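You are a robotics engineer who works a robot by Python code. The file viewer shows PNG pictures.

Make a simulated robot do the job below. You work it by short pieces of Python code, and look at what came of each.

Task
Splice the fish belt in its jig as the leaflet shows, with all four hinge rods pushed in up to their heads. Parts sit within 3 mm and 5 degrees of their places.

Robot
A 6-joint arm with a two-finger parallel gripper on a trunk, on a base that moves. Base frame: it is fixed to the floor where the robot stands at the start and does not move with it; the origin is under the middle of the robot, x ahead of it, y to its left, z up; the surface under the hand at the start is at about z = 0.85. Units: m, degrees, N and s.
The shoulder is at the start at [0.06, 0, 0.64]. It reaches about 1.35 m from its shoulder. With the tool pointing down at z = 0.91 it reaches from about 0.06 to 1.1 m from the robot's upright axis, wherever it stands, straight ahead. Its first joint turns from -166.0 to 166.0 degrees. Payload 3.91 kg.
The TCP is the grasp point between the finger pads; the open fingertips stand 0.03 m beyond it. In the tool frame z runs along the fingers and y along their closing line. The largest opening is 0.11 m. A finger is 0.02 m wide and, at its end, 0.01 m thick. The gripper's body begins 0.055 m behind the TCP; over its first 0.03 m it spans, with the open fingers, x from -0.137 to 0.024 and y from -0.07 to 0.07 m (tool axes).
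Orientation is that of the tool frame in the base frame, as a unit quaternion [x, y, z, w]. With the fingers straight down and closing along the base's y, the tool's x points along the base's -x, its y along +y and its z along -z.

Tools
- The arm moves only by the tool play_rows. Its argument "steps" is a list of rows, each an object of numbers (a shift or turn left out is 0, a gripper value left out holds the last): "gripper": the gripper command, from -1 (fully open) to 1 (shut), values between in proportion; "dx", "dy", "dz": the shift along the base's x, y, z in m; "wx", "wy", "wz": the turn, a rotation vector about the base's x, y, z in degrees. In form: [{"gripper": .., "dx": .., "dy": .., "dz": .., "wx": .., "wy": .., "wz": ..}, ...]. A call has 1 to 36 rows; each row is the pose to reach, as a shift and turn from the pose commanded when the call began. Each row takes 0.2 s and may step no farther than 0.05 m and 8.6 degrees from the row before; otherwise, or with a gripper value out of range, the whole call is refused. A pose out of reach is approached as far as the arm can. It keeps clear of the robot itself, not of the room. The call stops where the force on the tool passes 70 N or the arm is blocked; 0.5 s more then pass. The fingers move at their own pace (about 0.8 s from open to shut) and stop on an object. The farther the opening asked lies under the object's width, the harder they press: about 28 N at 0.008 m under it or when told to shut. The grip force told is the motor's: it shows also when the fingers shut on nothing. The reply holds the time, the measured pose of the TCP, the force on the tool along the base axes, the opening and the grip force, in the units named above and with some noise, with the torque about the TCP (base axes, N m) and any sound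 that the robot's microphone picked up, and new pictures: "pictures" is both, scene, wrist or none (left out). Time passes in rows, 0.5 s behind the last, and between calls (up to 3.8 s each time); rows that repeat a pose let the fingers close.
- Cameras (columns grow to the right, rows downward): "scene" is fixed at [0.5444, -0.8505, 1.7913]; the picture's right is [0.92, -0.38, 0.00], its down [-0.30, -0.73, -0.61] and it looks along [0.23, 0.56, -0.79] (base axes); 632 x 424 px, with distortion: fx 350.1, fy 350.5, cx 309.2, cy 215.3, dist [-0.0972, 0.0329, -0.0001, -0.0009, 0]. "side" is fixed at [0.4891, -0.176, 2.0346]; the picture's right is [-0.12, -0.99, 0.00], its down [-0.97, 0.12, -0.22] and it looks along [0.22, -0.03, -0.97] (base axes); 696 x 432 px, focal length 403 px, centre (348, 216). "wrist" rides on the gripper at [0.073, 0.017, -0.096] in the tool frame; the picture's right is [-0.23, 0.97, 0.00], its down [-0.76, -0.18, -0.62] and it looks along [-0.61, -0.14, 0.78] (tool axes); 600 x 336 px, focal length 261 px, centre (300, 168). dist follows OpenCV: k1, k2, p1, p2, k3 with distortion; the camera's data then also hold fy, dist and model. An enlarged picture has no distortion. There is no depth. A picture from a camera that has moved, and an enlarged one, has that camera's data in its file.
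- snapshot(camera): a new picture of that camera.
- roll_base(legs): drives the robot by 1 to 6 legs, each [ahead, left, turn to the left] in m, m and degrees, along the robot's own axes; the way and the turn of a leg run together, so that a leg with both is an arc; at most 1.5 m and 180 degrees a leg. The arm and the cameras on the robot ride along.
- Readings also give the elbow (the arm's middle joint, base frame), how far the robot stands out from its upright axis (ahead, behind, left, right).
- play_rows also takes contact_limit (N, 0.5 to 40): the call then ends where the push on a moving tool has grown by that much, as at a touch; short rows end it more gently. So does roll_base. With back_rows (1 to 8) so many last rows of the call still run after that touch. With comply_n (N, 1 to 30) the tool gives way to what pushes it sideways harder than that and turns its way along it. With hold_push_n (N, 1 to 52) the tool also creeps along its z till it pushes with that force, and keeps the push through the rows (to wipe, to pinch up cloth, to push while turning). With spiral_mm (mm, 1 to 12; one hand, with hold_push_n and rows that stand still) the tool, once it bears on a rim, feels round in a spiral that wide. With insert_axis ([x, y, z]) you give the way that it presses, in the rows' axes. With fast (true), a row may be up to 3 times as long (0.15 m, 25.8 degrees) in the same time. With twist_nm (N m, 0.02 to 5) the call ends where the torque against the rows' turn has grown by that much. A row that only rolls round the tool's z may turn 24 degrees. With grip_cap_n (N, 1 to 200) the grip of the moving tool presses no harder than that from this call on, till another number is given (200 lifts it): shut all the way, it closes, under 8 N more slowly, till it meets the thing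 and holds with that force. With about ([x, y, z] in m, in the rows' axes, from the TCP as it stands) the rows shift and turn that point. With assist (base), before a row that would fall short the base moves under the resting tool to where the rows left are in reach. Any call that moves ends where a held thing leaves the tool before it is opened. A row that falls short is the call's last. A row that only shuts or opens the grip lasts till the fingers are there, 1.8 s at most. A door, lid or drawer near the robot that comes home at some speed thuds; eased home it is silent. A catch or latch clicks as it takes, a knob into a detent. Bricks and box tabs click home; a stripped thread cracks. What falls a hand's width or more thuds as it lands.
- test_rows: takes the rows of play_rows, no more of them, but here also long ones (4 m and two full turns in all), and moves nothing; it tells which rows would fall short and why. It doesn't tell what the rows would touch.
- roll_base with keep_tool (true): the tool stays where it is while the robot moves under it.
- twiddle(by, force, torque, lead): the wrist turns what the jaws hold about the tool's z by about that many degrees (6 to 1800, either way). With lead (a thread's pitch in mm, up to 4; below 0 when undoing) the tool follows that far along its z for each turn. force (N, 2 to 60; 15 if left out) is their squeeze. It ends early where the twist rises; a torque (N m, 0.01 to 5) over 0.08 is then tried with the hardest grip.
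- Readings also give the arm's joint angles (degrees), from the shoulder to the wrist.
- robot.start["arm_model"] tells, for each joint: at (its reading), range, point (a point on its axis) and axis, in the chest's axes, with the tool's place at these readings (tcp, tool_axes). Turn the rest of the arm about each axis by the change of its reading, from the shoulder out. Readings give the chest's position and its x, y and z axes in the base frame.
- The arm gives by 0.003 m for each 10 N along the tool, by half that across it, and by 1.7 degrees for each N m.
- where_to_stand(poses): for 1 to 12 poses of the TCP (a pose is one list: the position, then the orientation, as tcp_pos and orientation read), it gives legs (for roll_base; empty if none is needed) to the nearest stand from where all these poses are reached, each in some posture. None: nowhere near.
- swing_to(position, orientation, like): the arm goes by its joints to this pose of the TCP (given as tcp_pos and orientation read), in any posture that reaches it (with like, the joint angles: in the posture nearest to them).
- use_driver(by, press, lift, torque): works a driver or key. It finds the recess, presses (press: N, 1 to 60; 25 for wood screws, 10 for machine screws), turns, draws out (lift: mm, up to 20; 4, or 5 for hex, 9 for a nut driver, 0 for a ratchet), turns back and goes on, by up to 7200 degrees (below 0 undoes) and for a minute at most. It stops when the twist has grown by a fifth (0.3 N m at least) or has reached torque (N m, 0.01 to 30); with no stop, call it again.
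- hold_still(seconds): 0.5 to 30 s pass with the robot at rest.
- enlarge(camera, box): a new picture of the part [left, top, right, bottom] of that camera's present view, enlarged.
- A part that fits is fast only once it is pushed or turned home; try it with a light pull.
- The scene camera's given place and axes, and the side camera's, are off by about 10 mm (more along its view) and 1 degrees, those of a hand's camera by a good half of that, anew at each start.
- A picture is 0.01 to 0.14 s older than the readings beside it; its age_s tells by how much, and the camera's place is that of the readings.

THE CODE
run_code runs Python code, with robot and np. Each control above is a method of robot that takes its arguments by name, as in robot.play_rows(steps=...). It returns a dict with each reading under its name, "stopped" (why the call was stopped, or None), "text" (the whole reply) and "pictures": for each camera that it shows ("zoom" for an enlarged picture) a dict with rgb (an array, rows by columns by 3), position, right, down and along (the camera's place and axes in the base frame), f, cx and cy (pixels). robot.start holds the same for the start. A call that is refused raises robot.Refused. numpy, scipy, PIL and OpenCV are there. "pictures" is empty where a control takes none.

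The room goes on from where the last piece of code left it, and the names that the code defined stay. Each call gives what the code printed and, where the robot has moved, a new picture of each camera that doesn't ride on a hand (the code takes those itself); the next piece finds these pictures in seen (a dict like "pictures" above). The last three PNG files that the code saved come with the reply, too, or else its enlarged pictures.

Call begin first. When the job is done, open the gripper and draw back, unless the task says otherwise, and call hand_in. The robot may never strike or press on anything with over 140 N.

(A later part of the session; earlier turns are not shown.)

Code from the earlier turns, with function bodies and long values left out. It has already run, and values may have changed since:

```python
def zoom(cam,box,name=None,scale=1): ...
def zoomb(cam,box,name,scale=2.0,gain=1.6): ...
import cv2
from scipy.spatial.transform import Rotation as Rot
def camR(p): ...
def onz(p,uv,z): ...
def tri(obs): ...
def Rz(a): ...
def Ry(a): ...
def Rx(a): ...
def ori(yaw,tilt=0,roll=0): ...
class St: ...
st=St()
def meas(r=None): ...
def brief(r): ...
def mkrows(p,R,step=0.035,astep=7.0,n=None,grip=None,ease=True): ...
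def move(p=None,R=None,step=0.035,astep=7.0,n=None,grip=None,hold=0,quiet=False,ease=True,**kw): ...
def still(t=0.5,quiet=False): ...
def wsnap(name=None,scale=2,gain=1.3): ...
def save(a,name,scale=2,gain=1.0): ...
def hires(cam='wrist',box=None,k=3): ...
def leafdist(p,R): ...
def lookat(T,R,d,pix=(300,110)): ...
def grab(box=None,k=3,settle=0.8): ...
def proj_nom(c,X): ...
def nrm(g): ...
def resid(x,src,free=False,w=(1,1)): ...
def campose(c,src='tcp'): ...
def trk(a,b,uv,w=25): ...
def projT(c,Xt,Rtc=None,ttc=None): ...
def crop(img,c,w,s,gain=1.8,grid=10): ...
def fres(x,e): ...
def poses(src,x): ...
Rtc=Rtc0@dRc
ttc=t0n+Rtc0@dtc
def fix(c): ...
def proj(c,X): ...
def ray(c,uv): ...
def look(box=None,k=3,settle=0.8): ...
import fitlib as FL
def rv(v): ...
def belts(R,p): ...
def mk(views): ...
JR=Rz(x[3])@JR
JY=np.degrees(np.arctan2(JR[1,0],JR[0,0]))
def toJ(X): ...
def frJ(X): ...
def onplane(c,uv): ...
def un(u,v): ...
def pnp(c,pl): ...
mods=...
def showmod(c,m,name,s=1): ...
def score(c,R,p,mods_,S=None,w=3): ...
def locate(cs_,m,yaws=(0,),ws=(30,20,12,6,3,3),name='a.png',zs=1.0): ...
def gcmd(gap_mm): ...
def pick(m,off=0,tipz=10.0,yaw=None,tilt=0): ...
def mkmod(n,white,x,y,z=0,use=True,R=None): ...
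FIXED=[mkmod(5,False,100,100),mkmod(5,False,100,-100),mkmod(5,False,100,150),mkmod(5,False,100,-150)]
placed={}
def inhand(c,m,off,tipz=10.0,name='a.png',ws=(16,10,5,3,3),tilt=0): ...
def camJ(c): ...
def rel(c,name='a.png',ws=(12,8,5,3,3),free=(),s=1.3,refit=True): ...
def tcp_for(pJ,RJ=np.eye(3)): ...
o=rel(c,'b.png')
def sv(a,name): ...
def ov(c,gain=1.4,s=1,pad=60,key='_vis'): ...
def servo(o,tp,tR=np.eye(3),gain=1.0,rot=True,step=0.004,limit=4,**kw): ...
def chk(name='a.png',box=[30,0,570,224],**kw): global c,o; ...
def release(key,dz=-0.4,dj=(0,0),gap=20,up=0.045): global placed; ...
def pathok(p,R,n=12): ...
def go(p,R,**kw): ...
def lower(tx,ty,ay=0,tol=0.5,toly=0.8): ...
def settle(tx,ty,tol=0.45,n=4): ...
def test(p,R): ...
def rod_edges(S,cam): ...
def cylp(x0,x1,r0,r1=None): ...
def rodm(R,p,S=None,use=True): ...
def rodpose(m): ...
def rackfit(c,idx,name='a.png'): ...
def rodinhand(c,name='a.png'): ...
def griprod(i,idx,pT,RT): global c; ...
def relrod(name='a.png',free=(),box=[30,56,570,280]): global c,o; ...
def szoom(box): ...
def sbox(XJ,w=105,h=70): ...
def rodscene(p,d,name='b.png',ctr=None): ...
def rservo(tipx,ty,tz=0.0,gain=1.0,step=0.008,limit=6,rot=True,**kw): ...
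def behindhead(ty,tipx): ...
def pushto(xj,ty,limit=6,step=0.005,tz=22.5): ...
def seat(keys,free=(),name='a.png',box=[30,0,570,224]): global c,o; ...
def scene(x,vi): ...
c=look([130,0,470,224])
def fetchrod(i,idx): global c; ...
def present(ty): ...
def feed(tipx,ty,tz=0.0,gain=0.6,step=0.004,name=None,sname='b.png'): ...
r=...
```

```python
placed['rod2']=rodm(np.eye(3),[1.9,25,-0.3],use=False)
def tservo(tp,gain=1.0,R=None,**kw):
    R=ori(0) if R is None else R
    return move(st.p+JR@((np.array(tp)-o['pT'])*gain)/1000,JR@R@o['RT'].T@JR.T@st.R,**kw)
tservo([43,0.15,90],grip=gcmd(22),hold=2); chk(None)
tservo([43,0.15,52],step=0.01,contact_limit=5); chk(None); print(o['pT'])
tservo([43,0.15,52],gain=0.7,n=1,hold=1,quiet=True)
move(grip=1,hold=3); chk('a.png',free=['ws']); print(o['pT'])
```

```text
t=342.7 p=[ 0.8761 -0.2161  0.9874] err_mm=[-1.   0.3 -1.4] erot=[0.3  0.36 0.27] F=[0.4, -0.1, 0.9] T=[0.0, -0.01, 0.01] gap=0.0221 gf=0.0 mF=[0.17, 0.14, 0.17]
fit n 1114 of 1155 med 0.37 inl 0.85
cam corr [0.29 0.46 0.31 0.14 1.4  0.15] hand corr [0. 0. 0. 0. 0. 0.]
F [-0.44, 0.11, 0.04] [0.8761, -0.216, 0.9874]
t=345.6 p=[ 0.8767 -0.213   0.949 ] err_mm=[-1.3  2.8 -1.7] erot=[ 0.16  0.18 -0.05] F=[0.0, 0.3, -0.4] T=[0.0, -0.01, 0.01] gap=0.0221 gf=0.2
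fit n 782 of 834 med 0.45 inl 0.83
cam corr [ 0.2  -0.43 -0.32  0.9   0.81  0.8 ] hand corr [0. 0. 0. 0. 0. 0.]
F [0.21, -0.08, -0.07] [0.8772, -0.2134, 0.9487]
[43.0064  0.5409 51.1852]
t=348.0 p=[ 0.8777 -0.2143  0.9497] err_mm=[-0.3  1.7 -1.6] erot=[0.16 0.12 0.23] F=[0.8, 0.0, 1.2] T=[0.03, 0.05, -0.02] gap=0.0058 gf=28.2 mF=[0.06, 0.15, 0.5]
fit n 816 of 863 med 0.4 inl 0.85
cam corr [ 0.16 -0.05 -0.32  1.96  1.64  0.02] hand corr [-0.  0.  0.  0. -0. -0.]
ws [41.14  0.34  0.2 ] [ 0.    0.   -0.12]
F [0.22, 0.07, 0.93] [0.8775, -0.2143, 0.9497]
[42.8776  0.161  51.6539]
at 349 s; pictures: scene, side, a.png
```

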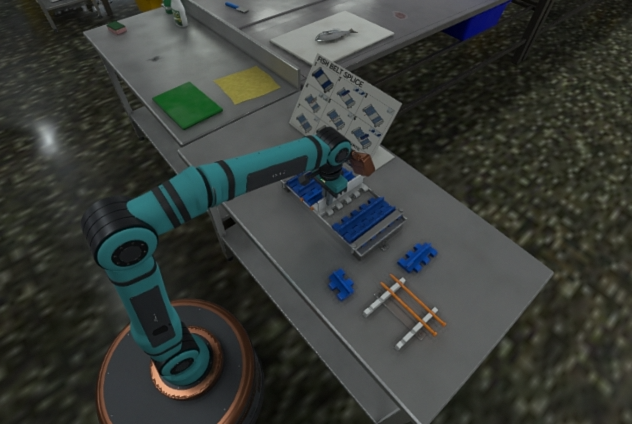

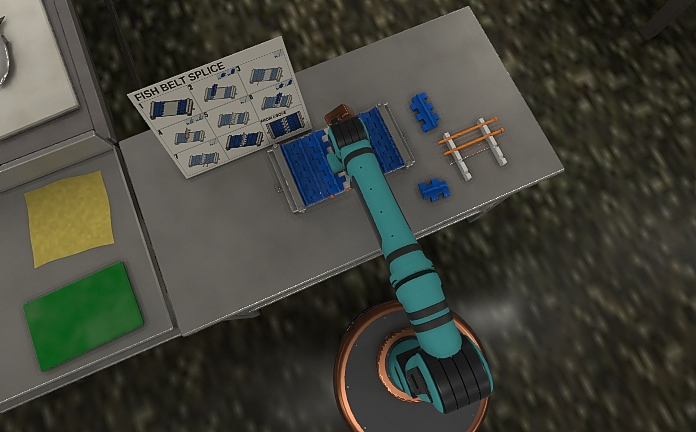

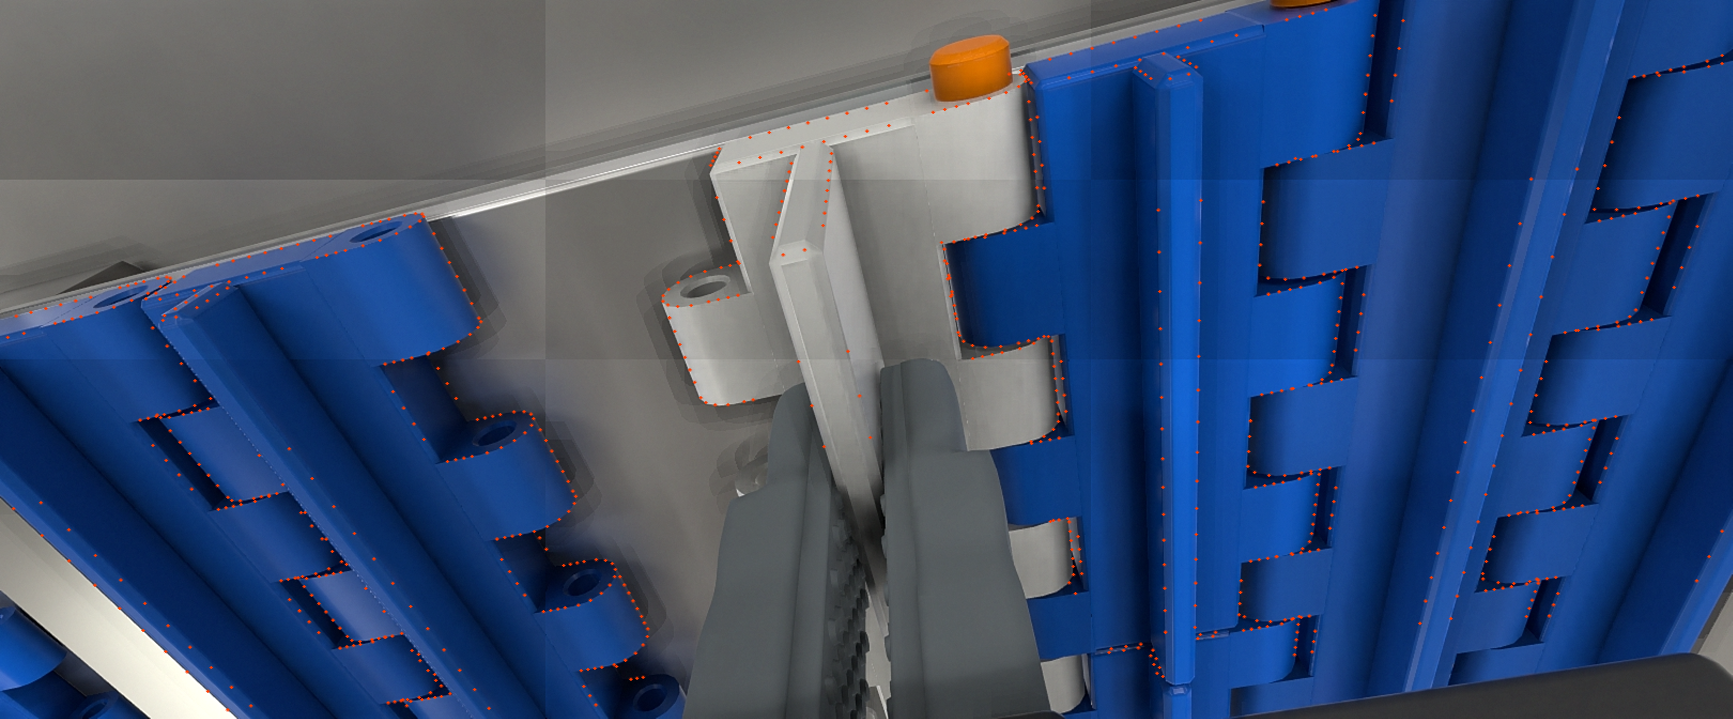

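```python
for i in range(4):
    e=np.array([40.05,0.15,0])-placed['ws']['p']; e[2]=0
    if abs(e[0])<0.3: break
    move(st.p+JR@(e*0.8)/1000,n=2,contact_limit=10); chk(None,free=['ws','r1l'])
move(grip=gcmd(20),hold=2)
move(st.p+[0,0,0.065],step=0.012,quiet=True); move(st.p+JR@[-0.02,0,0.01],grip=-1,hold=2,quiet=True)
seat([75,25],free=['r1s','r1l','wl','ws'])
```

```text
t=350.6 p=[ 0.8771 -0.2152  0.9504] err_mm=[-0.2  1.2 -0.9] erot=[0.16 0.12 0.23] F=[-0.5, 0.1, -0.3] T=[-0.03, -0.01, -0.04] gap=0.0057 gf=28.1
fit n 790 of 865 med 0.41 inl 0.88
cam corr [ 0.33  0.25 -0.22  1.99  1.52 -0.38] hand corr [-0. -0. -0.  0.  0. -0.]
r1l [60.53 49.96  0.44] [0.   0.   0.28]
ws [40.1   0.46  1.3 ] [0.   0.   0.14]
F [0.06, -0.04, -0.19] [0.8771, -0.2152, 0.9504]
t=352.3 p=[ 0.876  -0.2141  0.9515] err_mm=[-1.3  2.3  0.2] erot=[0.05 0.1  0.34] F=[0.2, 0.1, 0.7] T=[0.01, -0.03, 0.02] gap=0.0205 gf=0.0 mF=[-0.38, 0.19, -0.09]
fit n 1429 of 1466 med 0.32 inl 0.91
cam corr [0.09 0.24 0.58 0.74 0.35 0.08] hand corr [ 0.  0. -0.  0.  0. -0.]
r1s [160.74  49.82  -0.13] [0.  0.  0.1]
r1l [60.64 49.83  0.34] [0.   0.   0.25]
wl [140.63  -0.11   0.22] [ 0.    0.   -0.11]
ws [39.99 -0.72  0.99] [ 0.    0.   -0.09]
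fit n 41 of 43 med 0.76 inl 0.93
rod 75 head underside at [ 0.53 -0.03 -0.24]
fit n 36 of 38 med 0.47 inl 0.86
rod 25 head underside at [ 0.54 -0.82 -0.29]
at 356 s; pictures: scene, side, a.png
```

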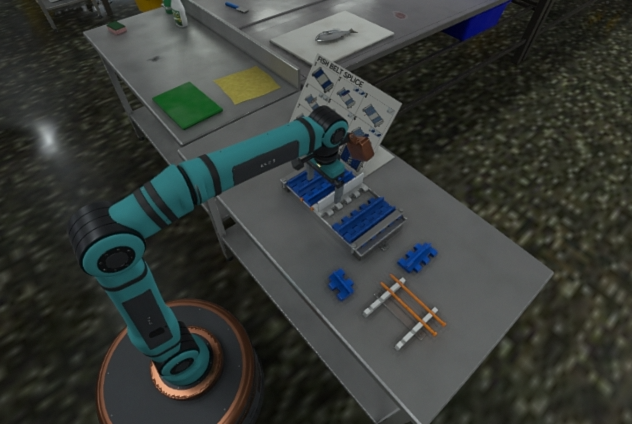

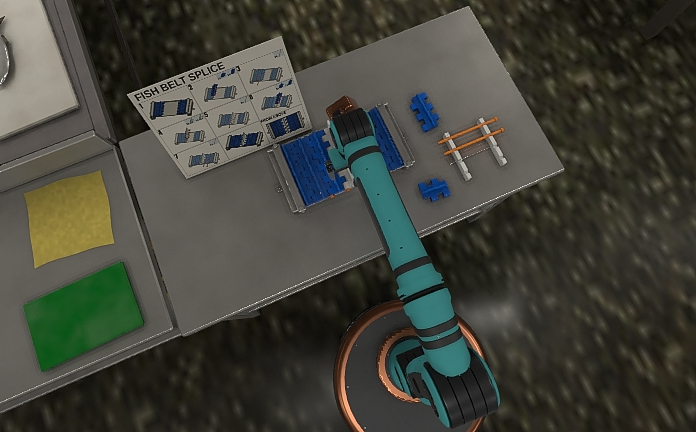

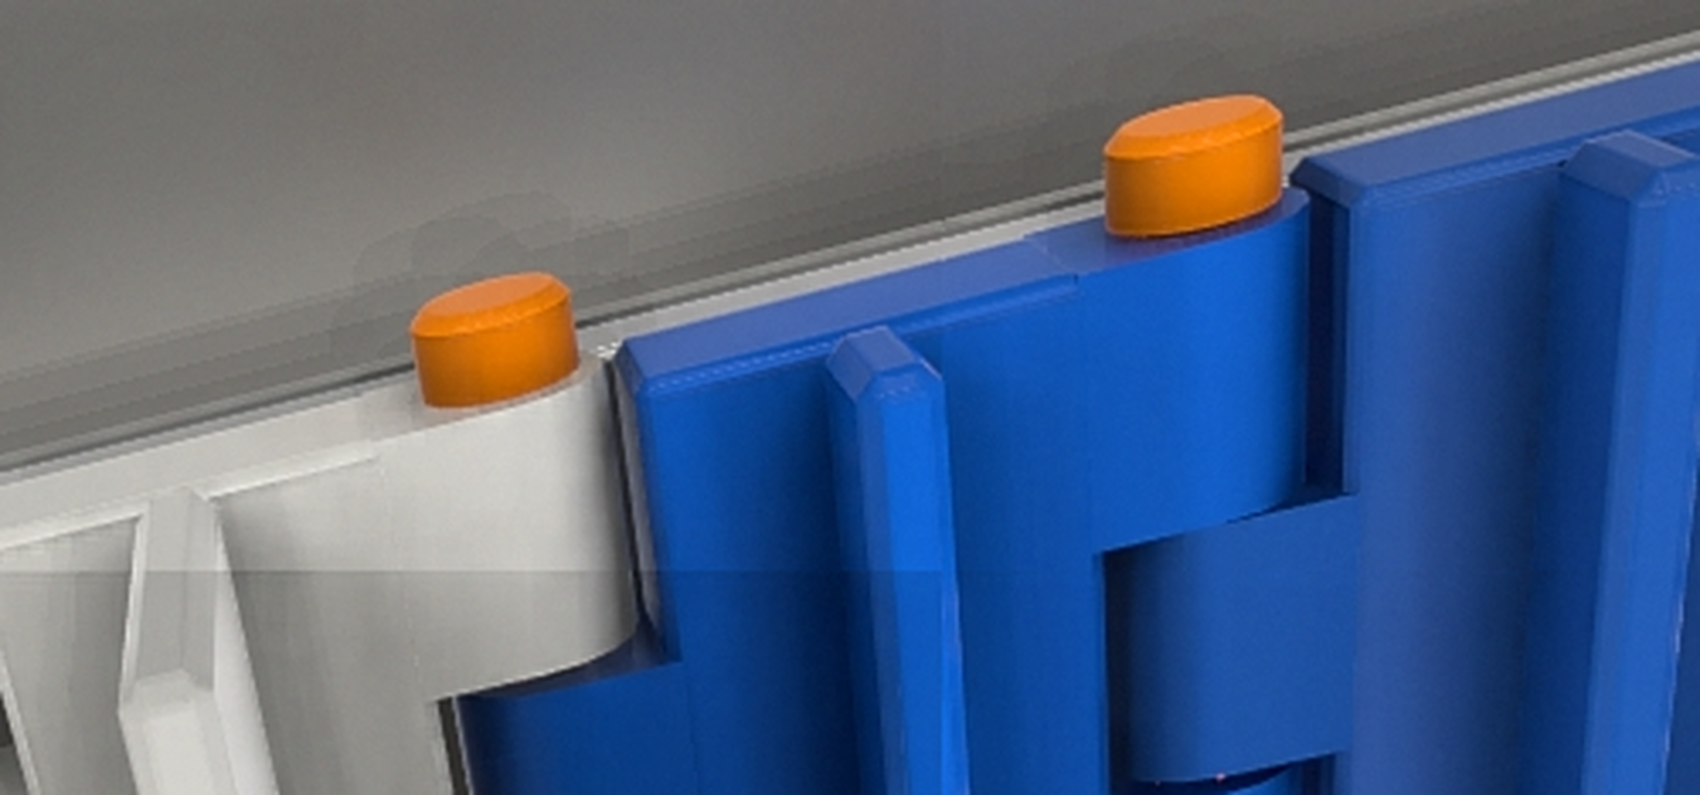

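```python
def fit6(keys,cw,ow,zs,name=None):
    vs=[cw]+zs
    def scene(x,vi):
        ms=list(FIXED)
        for k_,m in placed.items():
            m=dict(m)
            if k_ in keys:
                d=x[6*keys.index(k_):6*keys.index(k_)+6]; m['p']=m['p']+d[:3]; m['R']=rv(d[3:])@m['R']
            ms.append(m)
        d=x[6*len(keys)+3*vi:6*len(keys)+3*vi+3]
        if vi==0: return ow['Rc'],ow['pc']+d,ms,FL.SH
        R,p=camJ(vs[vi]); return R,p+d,ms,FL.SH
    n=6*len(keys)+3*len(vs)
    x,sd=FL.fit(scene,np.zeros(n),vs,ws=(6,4,3,2),prior=lambda x:x*0.3,Rtc=Rtc,ttc=ttc)
    ms=scene(x,0)[2]
    for k_,m in zip(list(placed),ms[len(FIXED):]):
        if k_ in keys: placed[k_]=m; print(k_,m['p'].round(2),Rot.from_matrix(m['R']).as_rotvec(degrees=True).round(2))
    print(x[6*len(keys):])
    if name: sv(FL.overlay(vs[-1],1.3,2,30),name)
cw,ow=c,o
move(frJ([-60,130,200]),ori(JY,0),quiet=True)
zs=[szoom(sbox([100,0,0]))]
fit6(['r1s','r1l','wl','ws'],cw,ow,zs,'a.png')
```

```text
fit n 2889 of 3021 med 0.3 inl 0.96
r1s [160.76  49.85  -0.14] [0.24 0.04 0.24]
r1l [60.67 49.94  0.16] [0.37 0.24 0.38]
wl [140.79  -0.13   0.01] [-0.03 -0.04 -0.07]
ws [40.21 -0.83  0.26] [-0.07  0.06 -0.01]
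[-0.0032 -0.0088 -0.0197  0.0948  0.0483  0.0754]
at 358 s; pictures: scene, side, a.png
```

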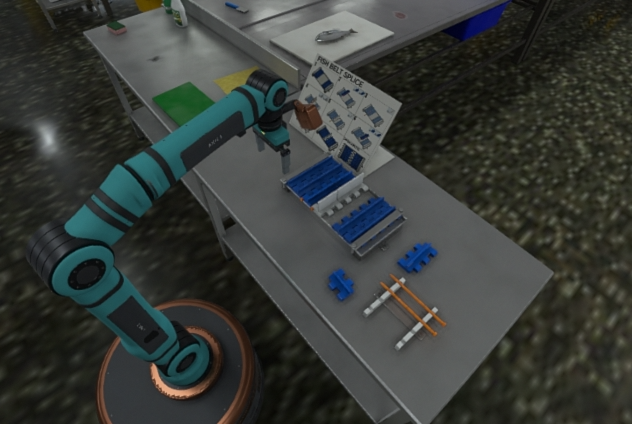

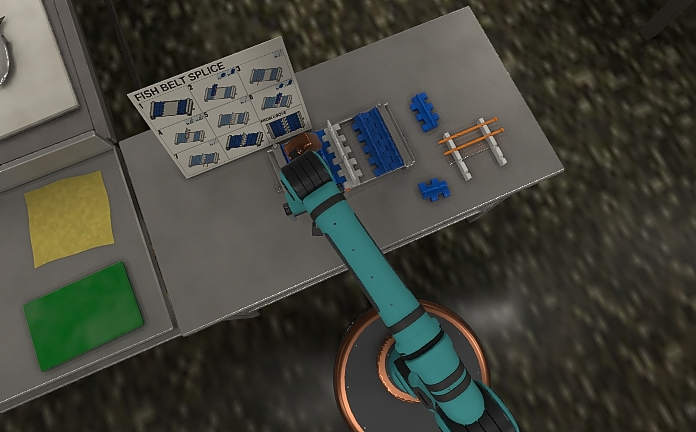

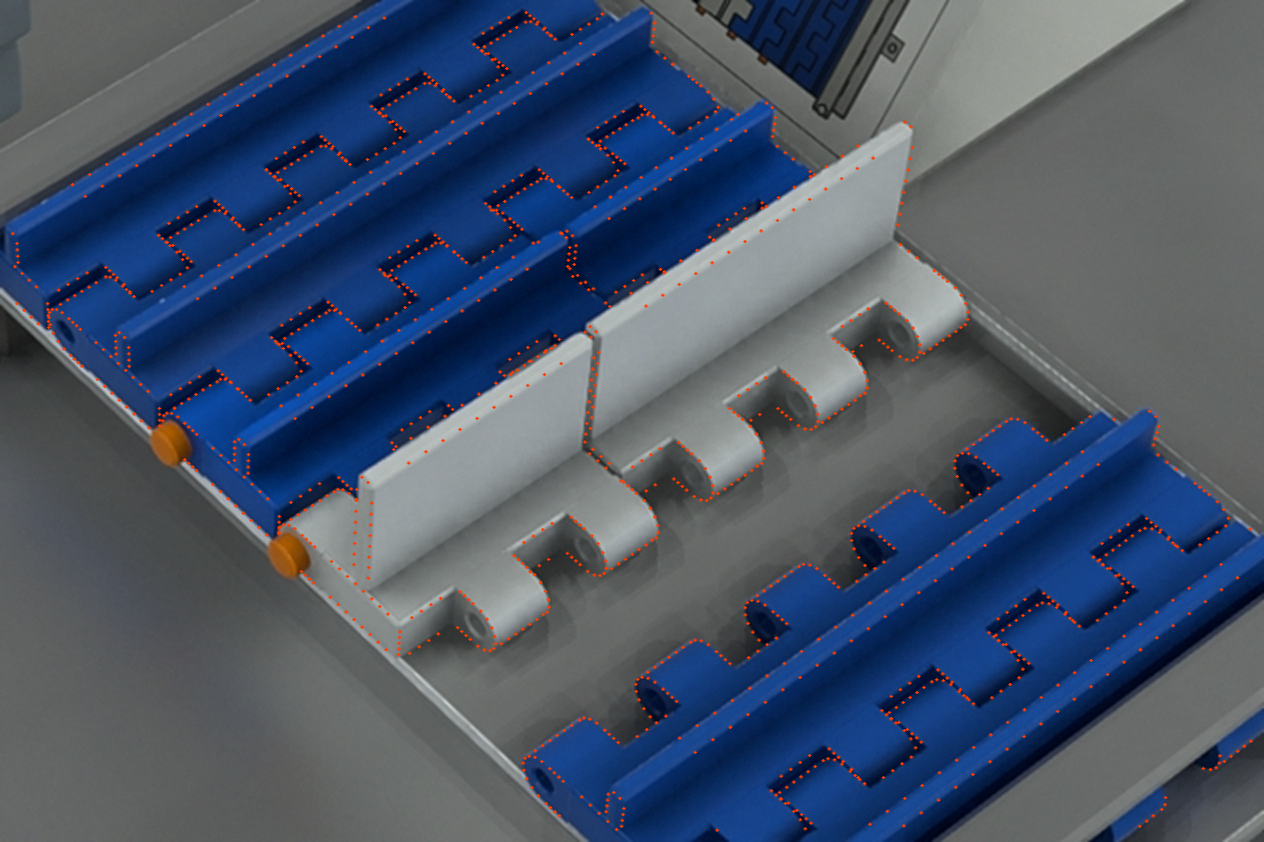

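```python
def locate2(c,m):
    # coarse start from colour mask on the deck plane, then edge fit
    a=c['rgb'].astype(float); mk_=((a[...,2]>1.8*a[...,0]+15)).astype(np.uint8)
    n,lab,stt,cen=cv2.connectedComponentsWithStats(mk_); uv=proj(c,m['c'])
    j=min((i for i in range(1,n) if stt[i,4]>5000),key=lambda i:np.linalg.norm(cen[i]-uv))
    X=onz(c,cen[j],0.862); print('centroid shift',((X-m['c'])*1000).round(1)); m['c'][:2]=X[:2]
    locate([c],m,yaws=(-10,0,10),zs=2)
m=mods['sB']
p=m['c']+[0,0,0.15]-Rz(m['yaw'])@[0.02,0,0]
go(p+[0,0,0.05],ori(m['yaw'],0),grip=-1,quiet=True); go(p,st.R)
c=look([130,0,470,224]); locate2(c,m)
```

```text
t=363.6 p=[ 0.8034 -0.4398  1.008 ] err_mm=[-1.5  1.5  0. ] erot=[ 0.01 -0.16  0.03] F=[-0.3, -0.1, 0.4] T=[0.02, 0.0, -0.02] gap=0.1101 gf=0.1
centroid shift [-0.4  0.8  4. ]
-10 [-0.0144 -5.0619 -0.4357  3.2733] 0.46
0 [-0.5355 -5.6646 -0.2103  4.7368] 0.8
10 [-0.5358 -5.6646 -0.2108  4.736 ] 0.8
located [ 0.8066 -0.466   0.8578] -78.07848049863587
at 364 s; pictures: scene, side, a.png
```

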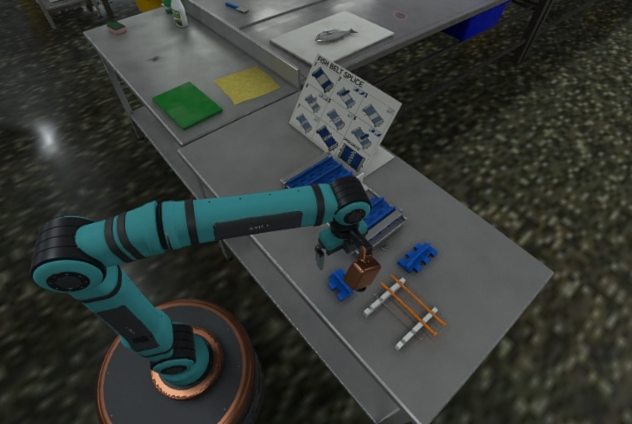

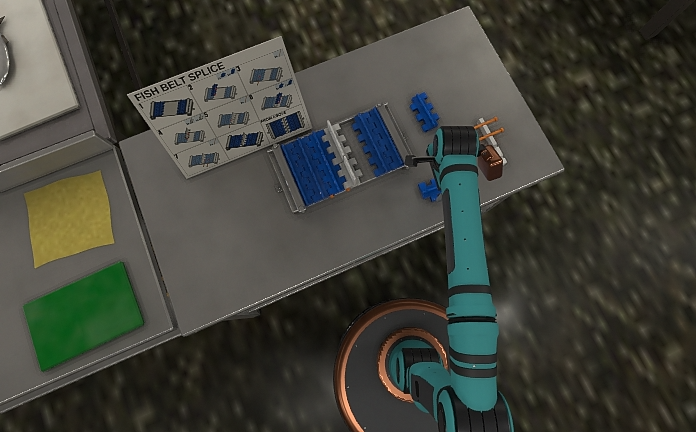

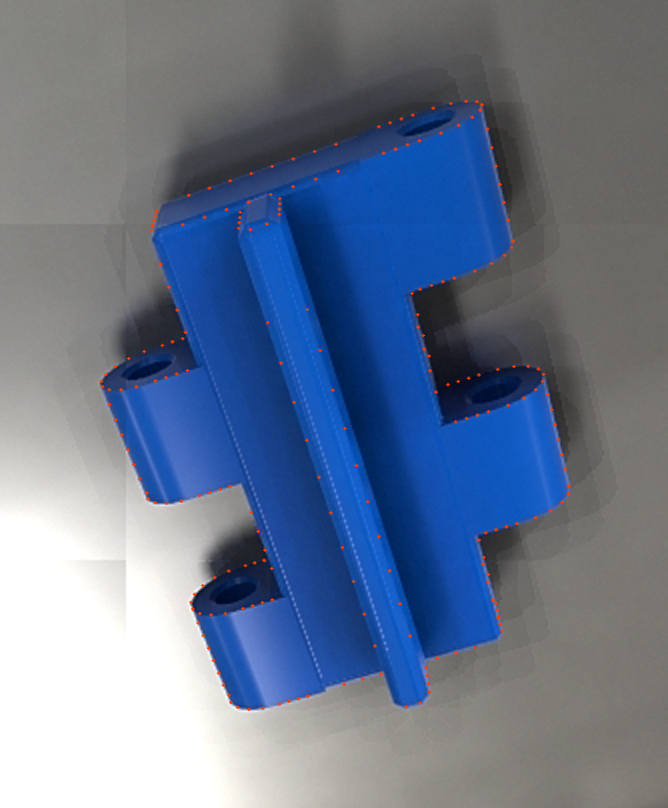

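```python
r=pick(m,off=0)
assert not r['stopped']
move(st.p+[0,0,0.03],step=0.01)
c=look([130,0,470,224]); inhand(c,m,0)
go(st.p+[0,0,0.10],st.R,quiet=True)
p,R=tcp_for([160,-50,90]); go(p,R)
p,R=tcp_for([160,-51,32]); go(p,R,step=0.015,contact_limit=5)
chk('b.png')
```

```text
t=365.7 p=[ 0.8036 -0.465   0.9271] err_mm=[-3.   1.  -0.7] erot=[ 0.25 -0.06  0.01] F=[-0.4, -0.3, 0.0] T=[0.01, -0.04, 0.0] gap=0.0256 gf=0.1
t=368.2 p=[ 0.8056 -0.4648  0.8947] err_mm=[-1.   1.2 -3.1] erot=[ 0.18 -0.14  0.01] F=[0.5, 0.4, -0.5] T=[0.01, 0.01, 0.0] gap=0.0256 gf=0.0
t=369.3 p=[ 0.8056 -0.4647  0.8946] err_mm=[-1.   1.3 -3.2] erot=[ 0.25 -0.06  0.01] F=[-0.3, 0.0, 0.1] T=[-0.01, 0.05, 0.03] gap=0.005 gf=28.1 mF=[-0.02, 0.09, -0.16]
t=370.9 p=[ 0.8042 -0.4643  0.926 ] err_mm=[-2.4  1.7 -1.8] erot=[ 0.25 -0.06  0.01] F=[0.1, 0.0, -1.5] T=[0.01, -0.02, -0.01] gap=0.005 gf=28.4
fit n 116 of 126 med 0.34 inl 0.9
inhand [ 0.165   0.1157  1.7741 -0.8028 -0.3919 -0.2416] [0.061  0.0443 0.1404 0.1763 0.1982 0.076 ]
t=377.5 p=[ 1.0014 -0.228   1.0251] err_mm=[-2.4  1.4 -0.2] erot=[ 0.15  0.21 -0.12] F=[0.0, -0.6, -1.0] T=[-0.02, 0.01, 0.02] gap=0.005 gf=28.2
t=380.3 p=[ 1.0021 -0.2292  0.9673] err_mm=[-2.   1.2 -0. ] erot=[0.13 0.32 0.1 ] F=[0.3, 0.4, -0.4] T=[0.0, -0.01, 0.0] gap=0.005 gf=27.6
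fit n 594 of 622 med 0.44 inl 0.84
cam corr [ 0.61  0.6  -1.17 -0.6   0.31 -1.2 ] hand corr [-0.15 -0.13  0.11  0.01  0.19 -0.17]
held in jig [158.59 -49.04  31.03] [ 0.18  0.5  -0.25]
F [0.09, -0.1, -0.49] [1.0021, -0.2292, 0.9675]
at 381 s; pictures: scene, side, a.png, b.png
```

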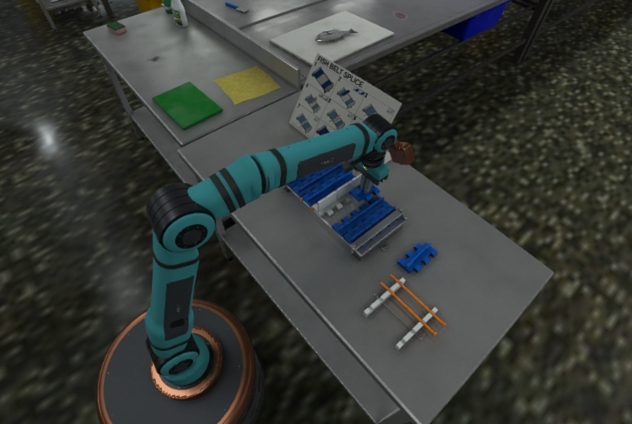

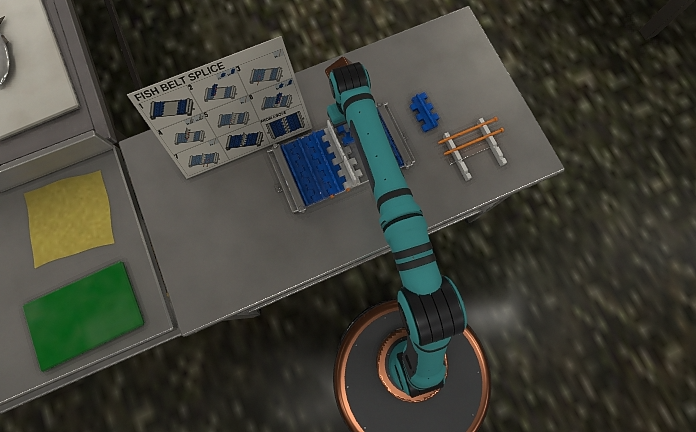

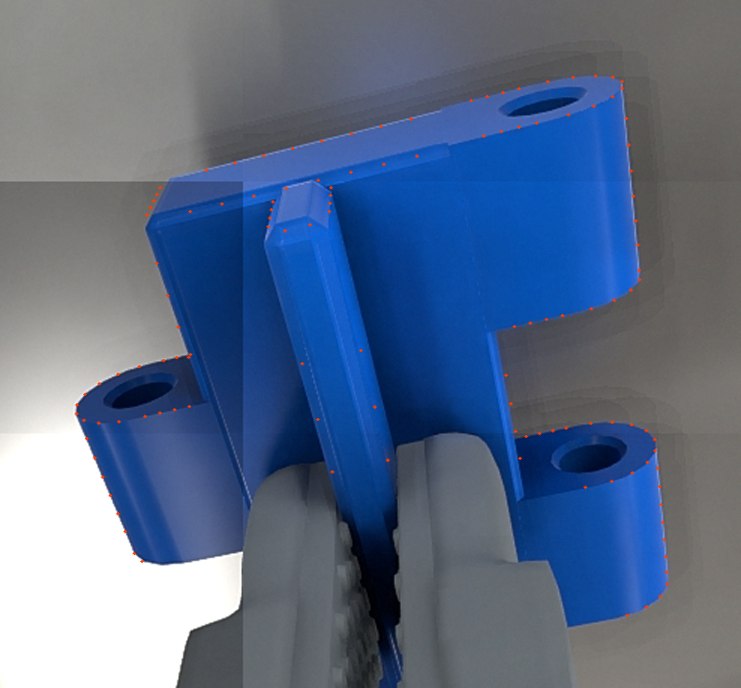

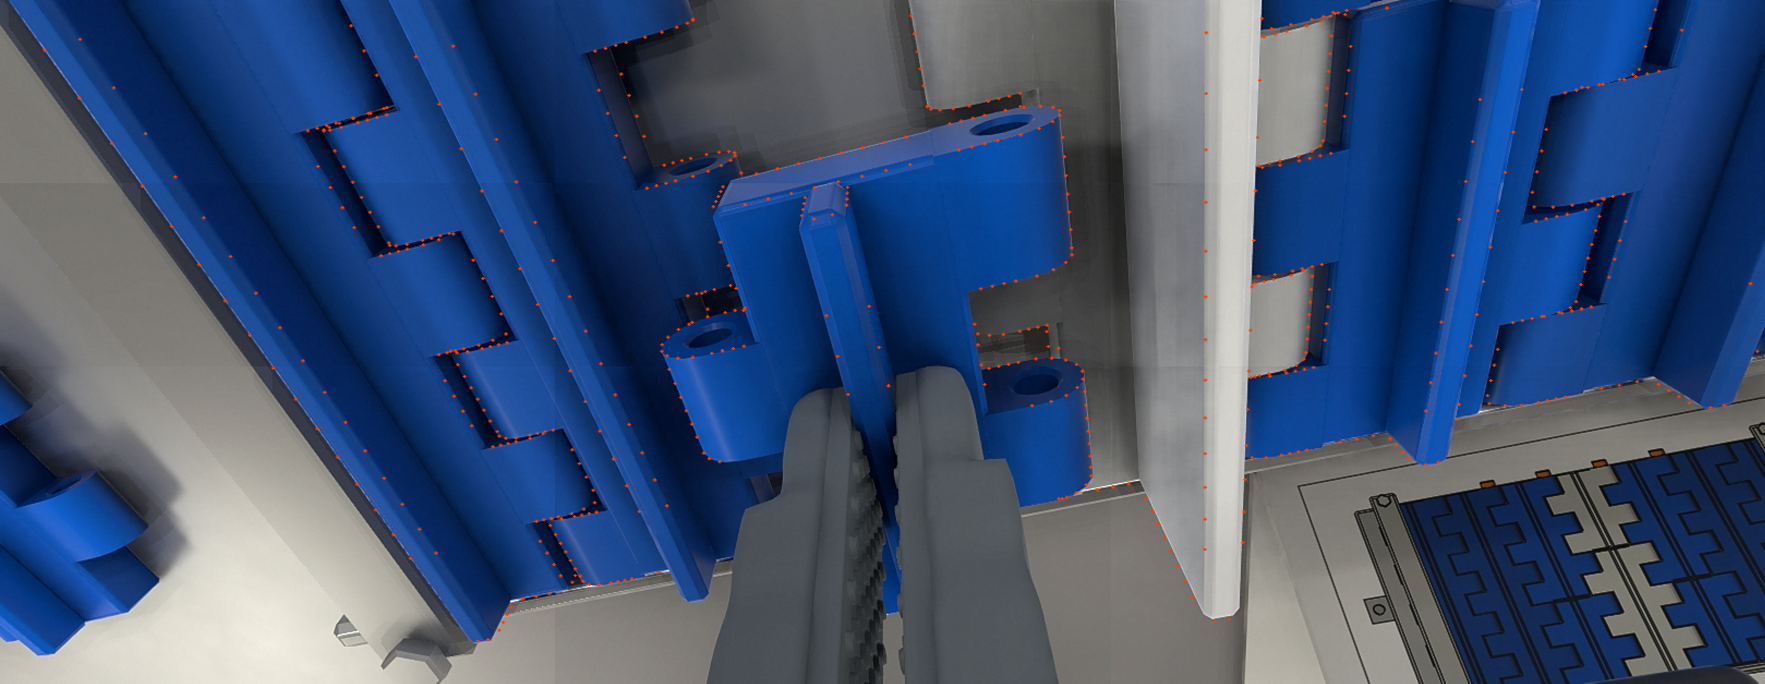

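```python
st.p=st.p+np.array([-1.7,1.0,-0.8])/1000   # my tracked command had drifted from the readings
def lower2(tx,ty,tol=0.3,toly=0.5,tries=6,z1=8):
    for i in range(tries):
        servo(o,[tx,ty,17.8],gain=1.0 if i==0 else 0.6,step=0.004); chk(None)
        if abs(o['p'][0]-tx)<tol and abs(o['p'][1]-ty)<toly: break
    r=servo(o,[tx,ty,z1],rot=False,step=0.0025,gain=0.5); chk(); return r
r=lower2(160.25,-50.05)
```

```text
t=382.7 p=[ 1.0043 -0.23    0.9529] err_mm=[ 0.4 -0.1 -0.4] erot=[0.49 0.21 0.21] F=[0.1, -0.1, -0.9] T=[0.0, -0.02, -0.02] gap=0.005 gf=28.1
fit n 558 of 600 med 0.41 inl 0.86
cam corr [-0.29  1.25  0.44 -0.59  0.33 -0.32] hand corr [-0.    0.01 -0.02  0.06  0.12  0.02]
held in jig [160.26 -50.59  17.53] [ 0.37 -0.06  0.3 ]
F [0.1, 0.32, -0.48] [1.0042, -0.23, 0.9529]
t=384.1 p=[ 1.0047 -0.2301  0.9534] err_mm=[ 0.9 -0.7 -0.2] erot=[-0.09  0.12 -0.08] F=[0.3, 0.3, -0.7] T=[0.03, -0.01, 0.01] gap=0.005 gf=28.4
fit n 565 of 600 med 0.39 inl 0.85
cam corr [ 0.12  0.28  0.1  -0.42  0.11 -0.39] hand corr [-0.03  0.04  0.07  0.05  0.04  0.02]
held in jig [160.7  -51.11  18.1 ] [-0.32  0.02 -0.18]
F [-0.01, 0.28, -0.65] [1.0047, -0.23, 0.9534]
t=385.6 p=[ 1.0058 -0.2304  0.9535] err_mm=[ 2.4 -1.4  0.2] erot=[0.39 0.29 0.26] F=[-0.5, -0.1, -0.9] T=[0.03, 0.01, -0.01] gap=0.005 gf=28.1
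fit n 566 of 597 med 0.41 inl 0.83
cam corr [ 0.1   1.12 -0.76 -0.73  0.75  0.11] hand corr [ 0.03 -0.02 -0.04 -0.01 -0.04  0.  ]
held in jig [160.96 -50.1   17.35] [0.36 0.1  0.32]
F [0.21, 0.23, -0.62] [1.0058, -0.2305, 0.9536]
t=387.1 p=[ 1.0036 -0.2289  0.9529] err_mm=[ 0.7  0.1 -0.8] erot=[ 0.29  0.02 -0.  ] F=[0.5, -0.3, -1.6] T=[0.01, 0.0, 0.0] gap=0.005 gf=27.6
fit n 560 of 588 med 0.4 inl 0.85
cam corr [-0.03 -0.13 -0.64 -0.02  0.49 -0.57] hand corr [ 0.    0.01 -0.01 -0.01  0.    0.01]
held in jig [160.45 -49.95  17.21] [ 0.   -0.23 -0.18]
F [-0.1, 0.17, -0.96] [1.0035, -0.2289, 0.953]
t=389.4 p=[ 1.0028 -0.2294  0.9453] err_mm=[-0.  -0.3  0.8] erot=[ 0.29  0.02 -0.  ] F=[-0.8, 0.6, -0.5] T=[0.0, 0.03, 0.01] gap=0.005 gf=27.9
fit n 508 of 549 med 0.5 inl 0.82
cam corr [ 0.39  0.11 -1.11  0.53  1.52  0.31] hand corr [ 0.04 -0.02 -0.12  0.01  0.01  0.03]
held in jig [159.62 -50.09   8.02] [ 0.11 -0.16 -0.1 ]
F [0.22, -0.31, -0.7] [1.0028, -0.2294, 0.9453]
at 390 s; pictures: scene, side, a.png
```

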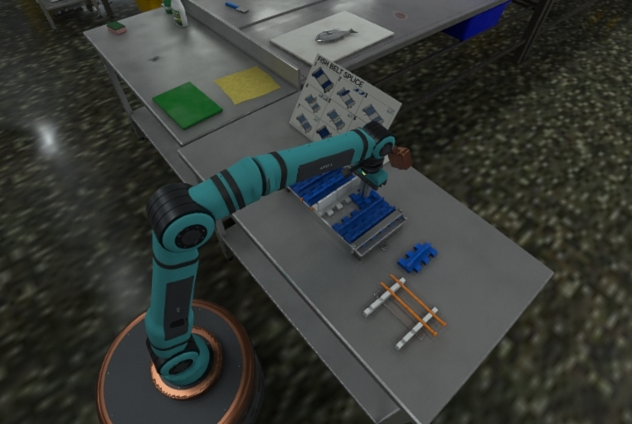

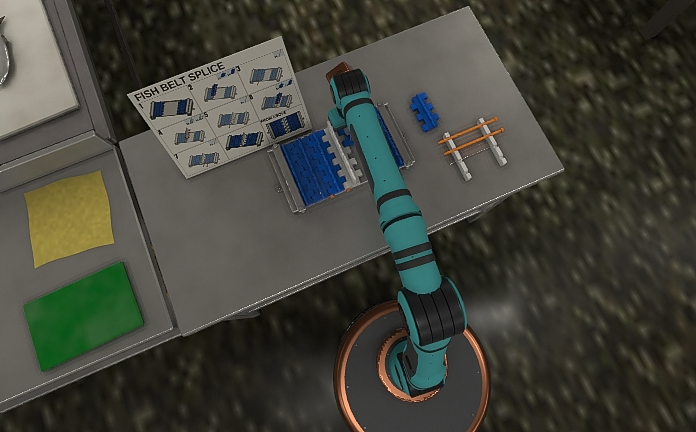

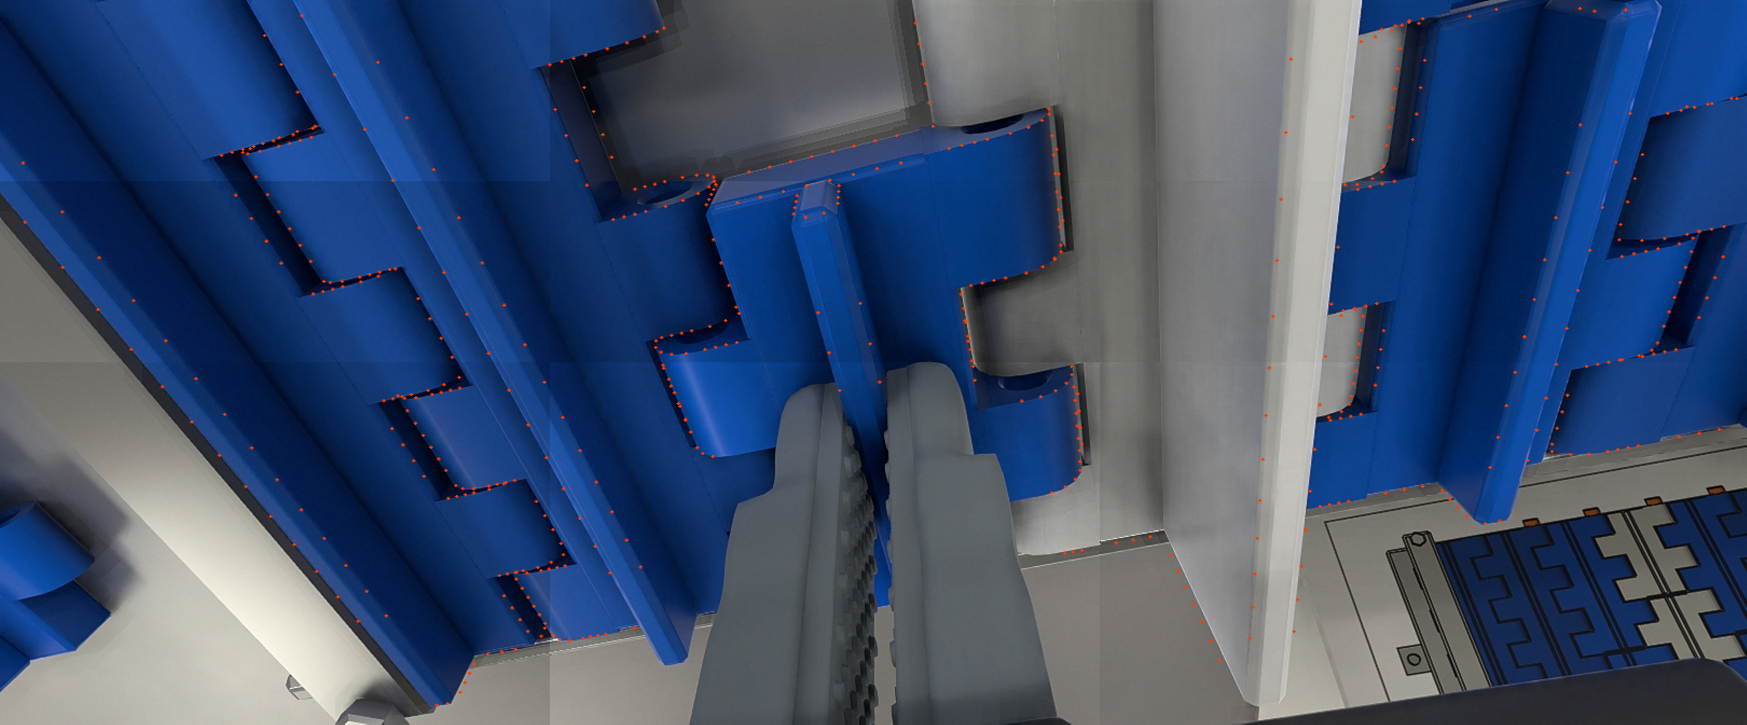

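```python
o=rel(c,'a.png',free=['wl','r1s'],ws=(16,10,6,3,3))
```

```text
fit n 533 of 562 med 0.46 inl 0.84
cam corr [ 0.41  0.35 -1.43 -0.73  1.09 -0.41] hand corr [ 0.   -0.   -0.01 -0.   -0.    0.  ]
r1s [160.67  49.33  -0.03] [0.24 0.04 0.24]
wl [140.34  -0.2   -0.56] [-0.03 -0.04  0.25]
held in jig [159.73 -50.23   7.78] [-0.02 -0.21 -0.17]
at 390 s; pictures: a.png
```

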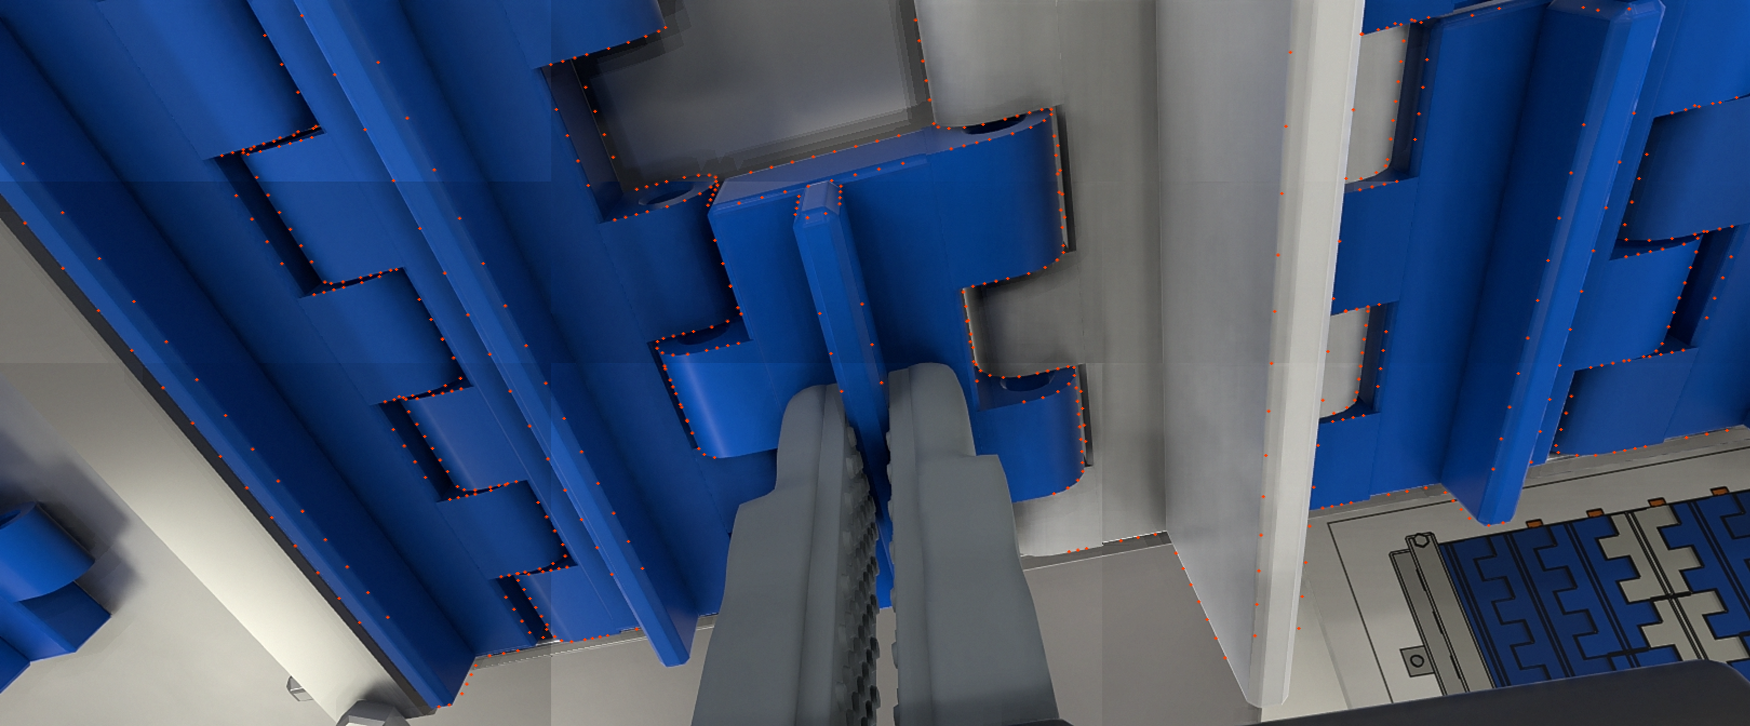

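```python
for k_ in('wl','r1s'): placed[k_]['p'][2]=0
placed['r1s']['p'][1]=49.8
servo(o,[160.1,-50.1,3],rot=False,gain=0.6,step=0.002,limit=5); chk(None)
ok=settle(160.1,-50.05,tol=0.35,n=5); print(ok)
if ok:
    release('r3s',dz=-0.3,up=0.07); chk(free=['r1s','wl','ws','r3s'])
```

```text
t=391.4 p=[ 1.0024 -0.2291  0.9409] err_mm=[-0.6 -0.2  1.2] erot=[ 0.29  0.02 -0.  ] F=[-0.8, -0.4, -0.5] T=[0.0, 0.02, 0.0] gap=0.005 gf=28.2
fit n 527 of 560 med 0.51 inl 0.8
cam corr [ 0.42  0.17 -0.49  0.28  0.55 -0.13] hand corr [ 0.19  0.01 -0.12 -0.07 -0.46  0.05]
held in jig [160.12 -49.65   3.98] [ 0.01 -0.65 -0.06]
F [0.09, -0.11, -0.66] [1.0029, -0.2293, 0.9405]
t=393.3 p=[ 1.0025 -0.2295  0.9365] err_mm=[-0.9 -0.4  0.4] erot=[ 0.11  0.2  -0.05] F=[-0.1, 0.3, 0.0] T=[0.0, -0.06, 0.06] gap=0.005 gf=28.1
fit n 522 of 551 med 0.57 inl 0.71
cam corr [ 1.55 -0.27 -0.51  0.24  0.93 -0.09] hand corr [ 0.03 -0.07 -0.1   0.07 -0.05 -0.01]
held in jig [160.01 -50.14   0.31] [-0.09 -0.06 -0.1 ]
F [0.22, -0.07, 0.91] [1.0023, -0.2294, 0.9364]
True
t=395.1 p=[ 1.0031 -0.229   0.9359] err_mm=[-0.3  0.1  0.1] erot=[-0.    0.18 -0.05] F=[1.5, 0.0, 1.1] T=[0.0, -0.02, 0.01] gap=0.0198 gf=0.1 mF=[0.38, 0.22, 0.79]
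fit n 904 of 917 med 0.34 inl 0.9
cam corr [ 0.3   0.14 -0.87  0.72  0.07 -0.15] hand corr [-0.  0.  0. -0. -0. -0.]
r1s [160.61  49.79   0.2 ] [0.24 0.04 0.2 ]
wl [139.97   0.09   0.11] [-0.03 -0.04  0.17]
ws [40.21 -0.83  0.26] [-0.07  0.06 -0.01]
r3s [160.13 -49.86  -0.15] [0.   0.   0.11]
F [0.1, -0.11, 0.14] [0.9857, -0.2345, 1.0162]
at 399 s; pictures: scene, side, a.png
```

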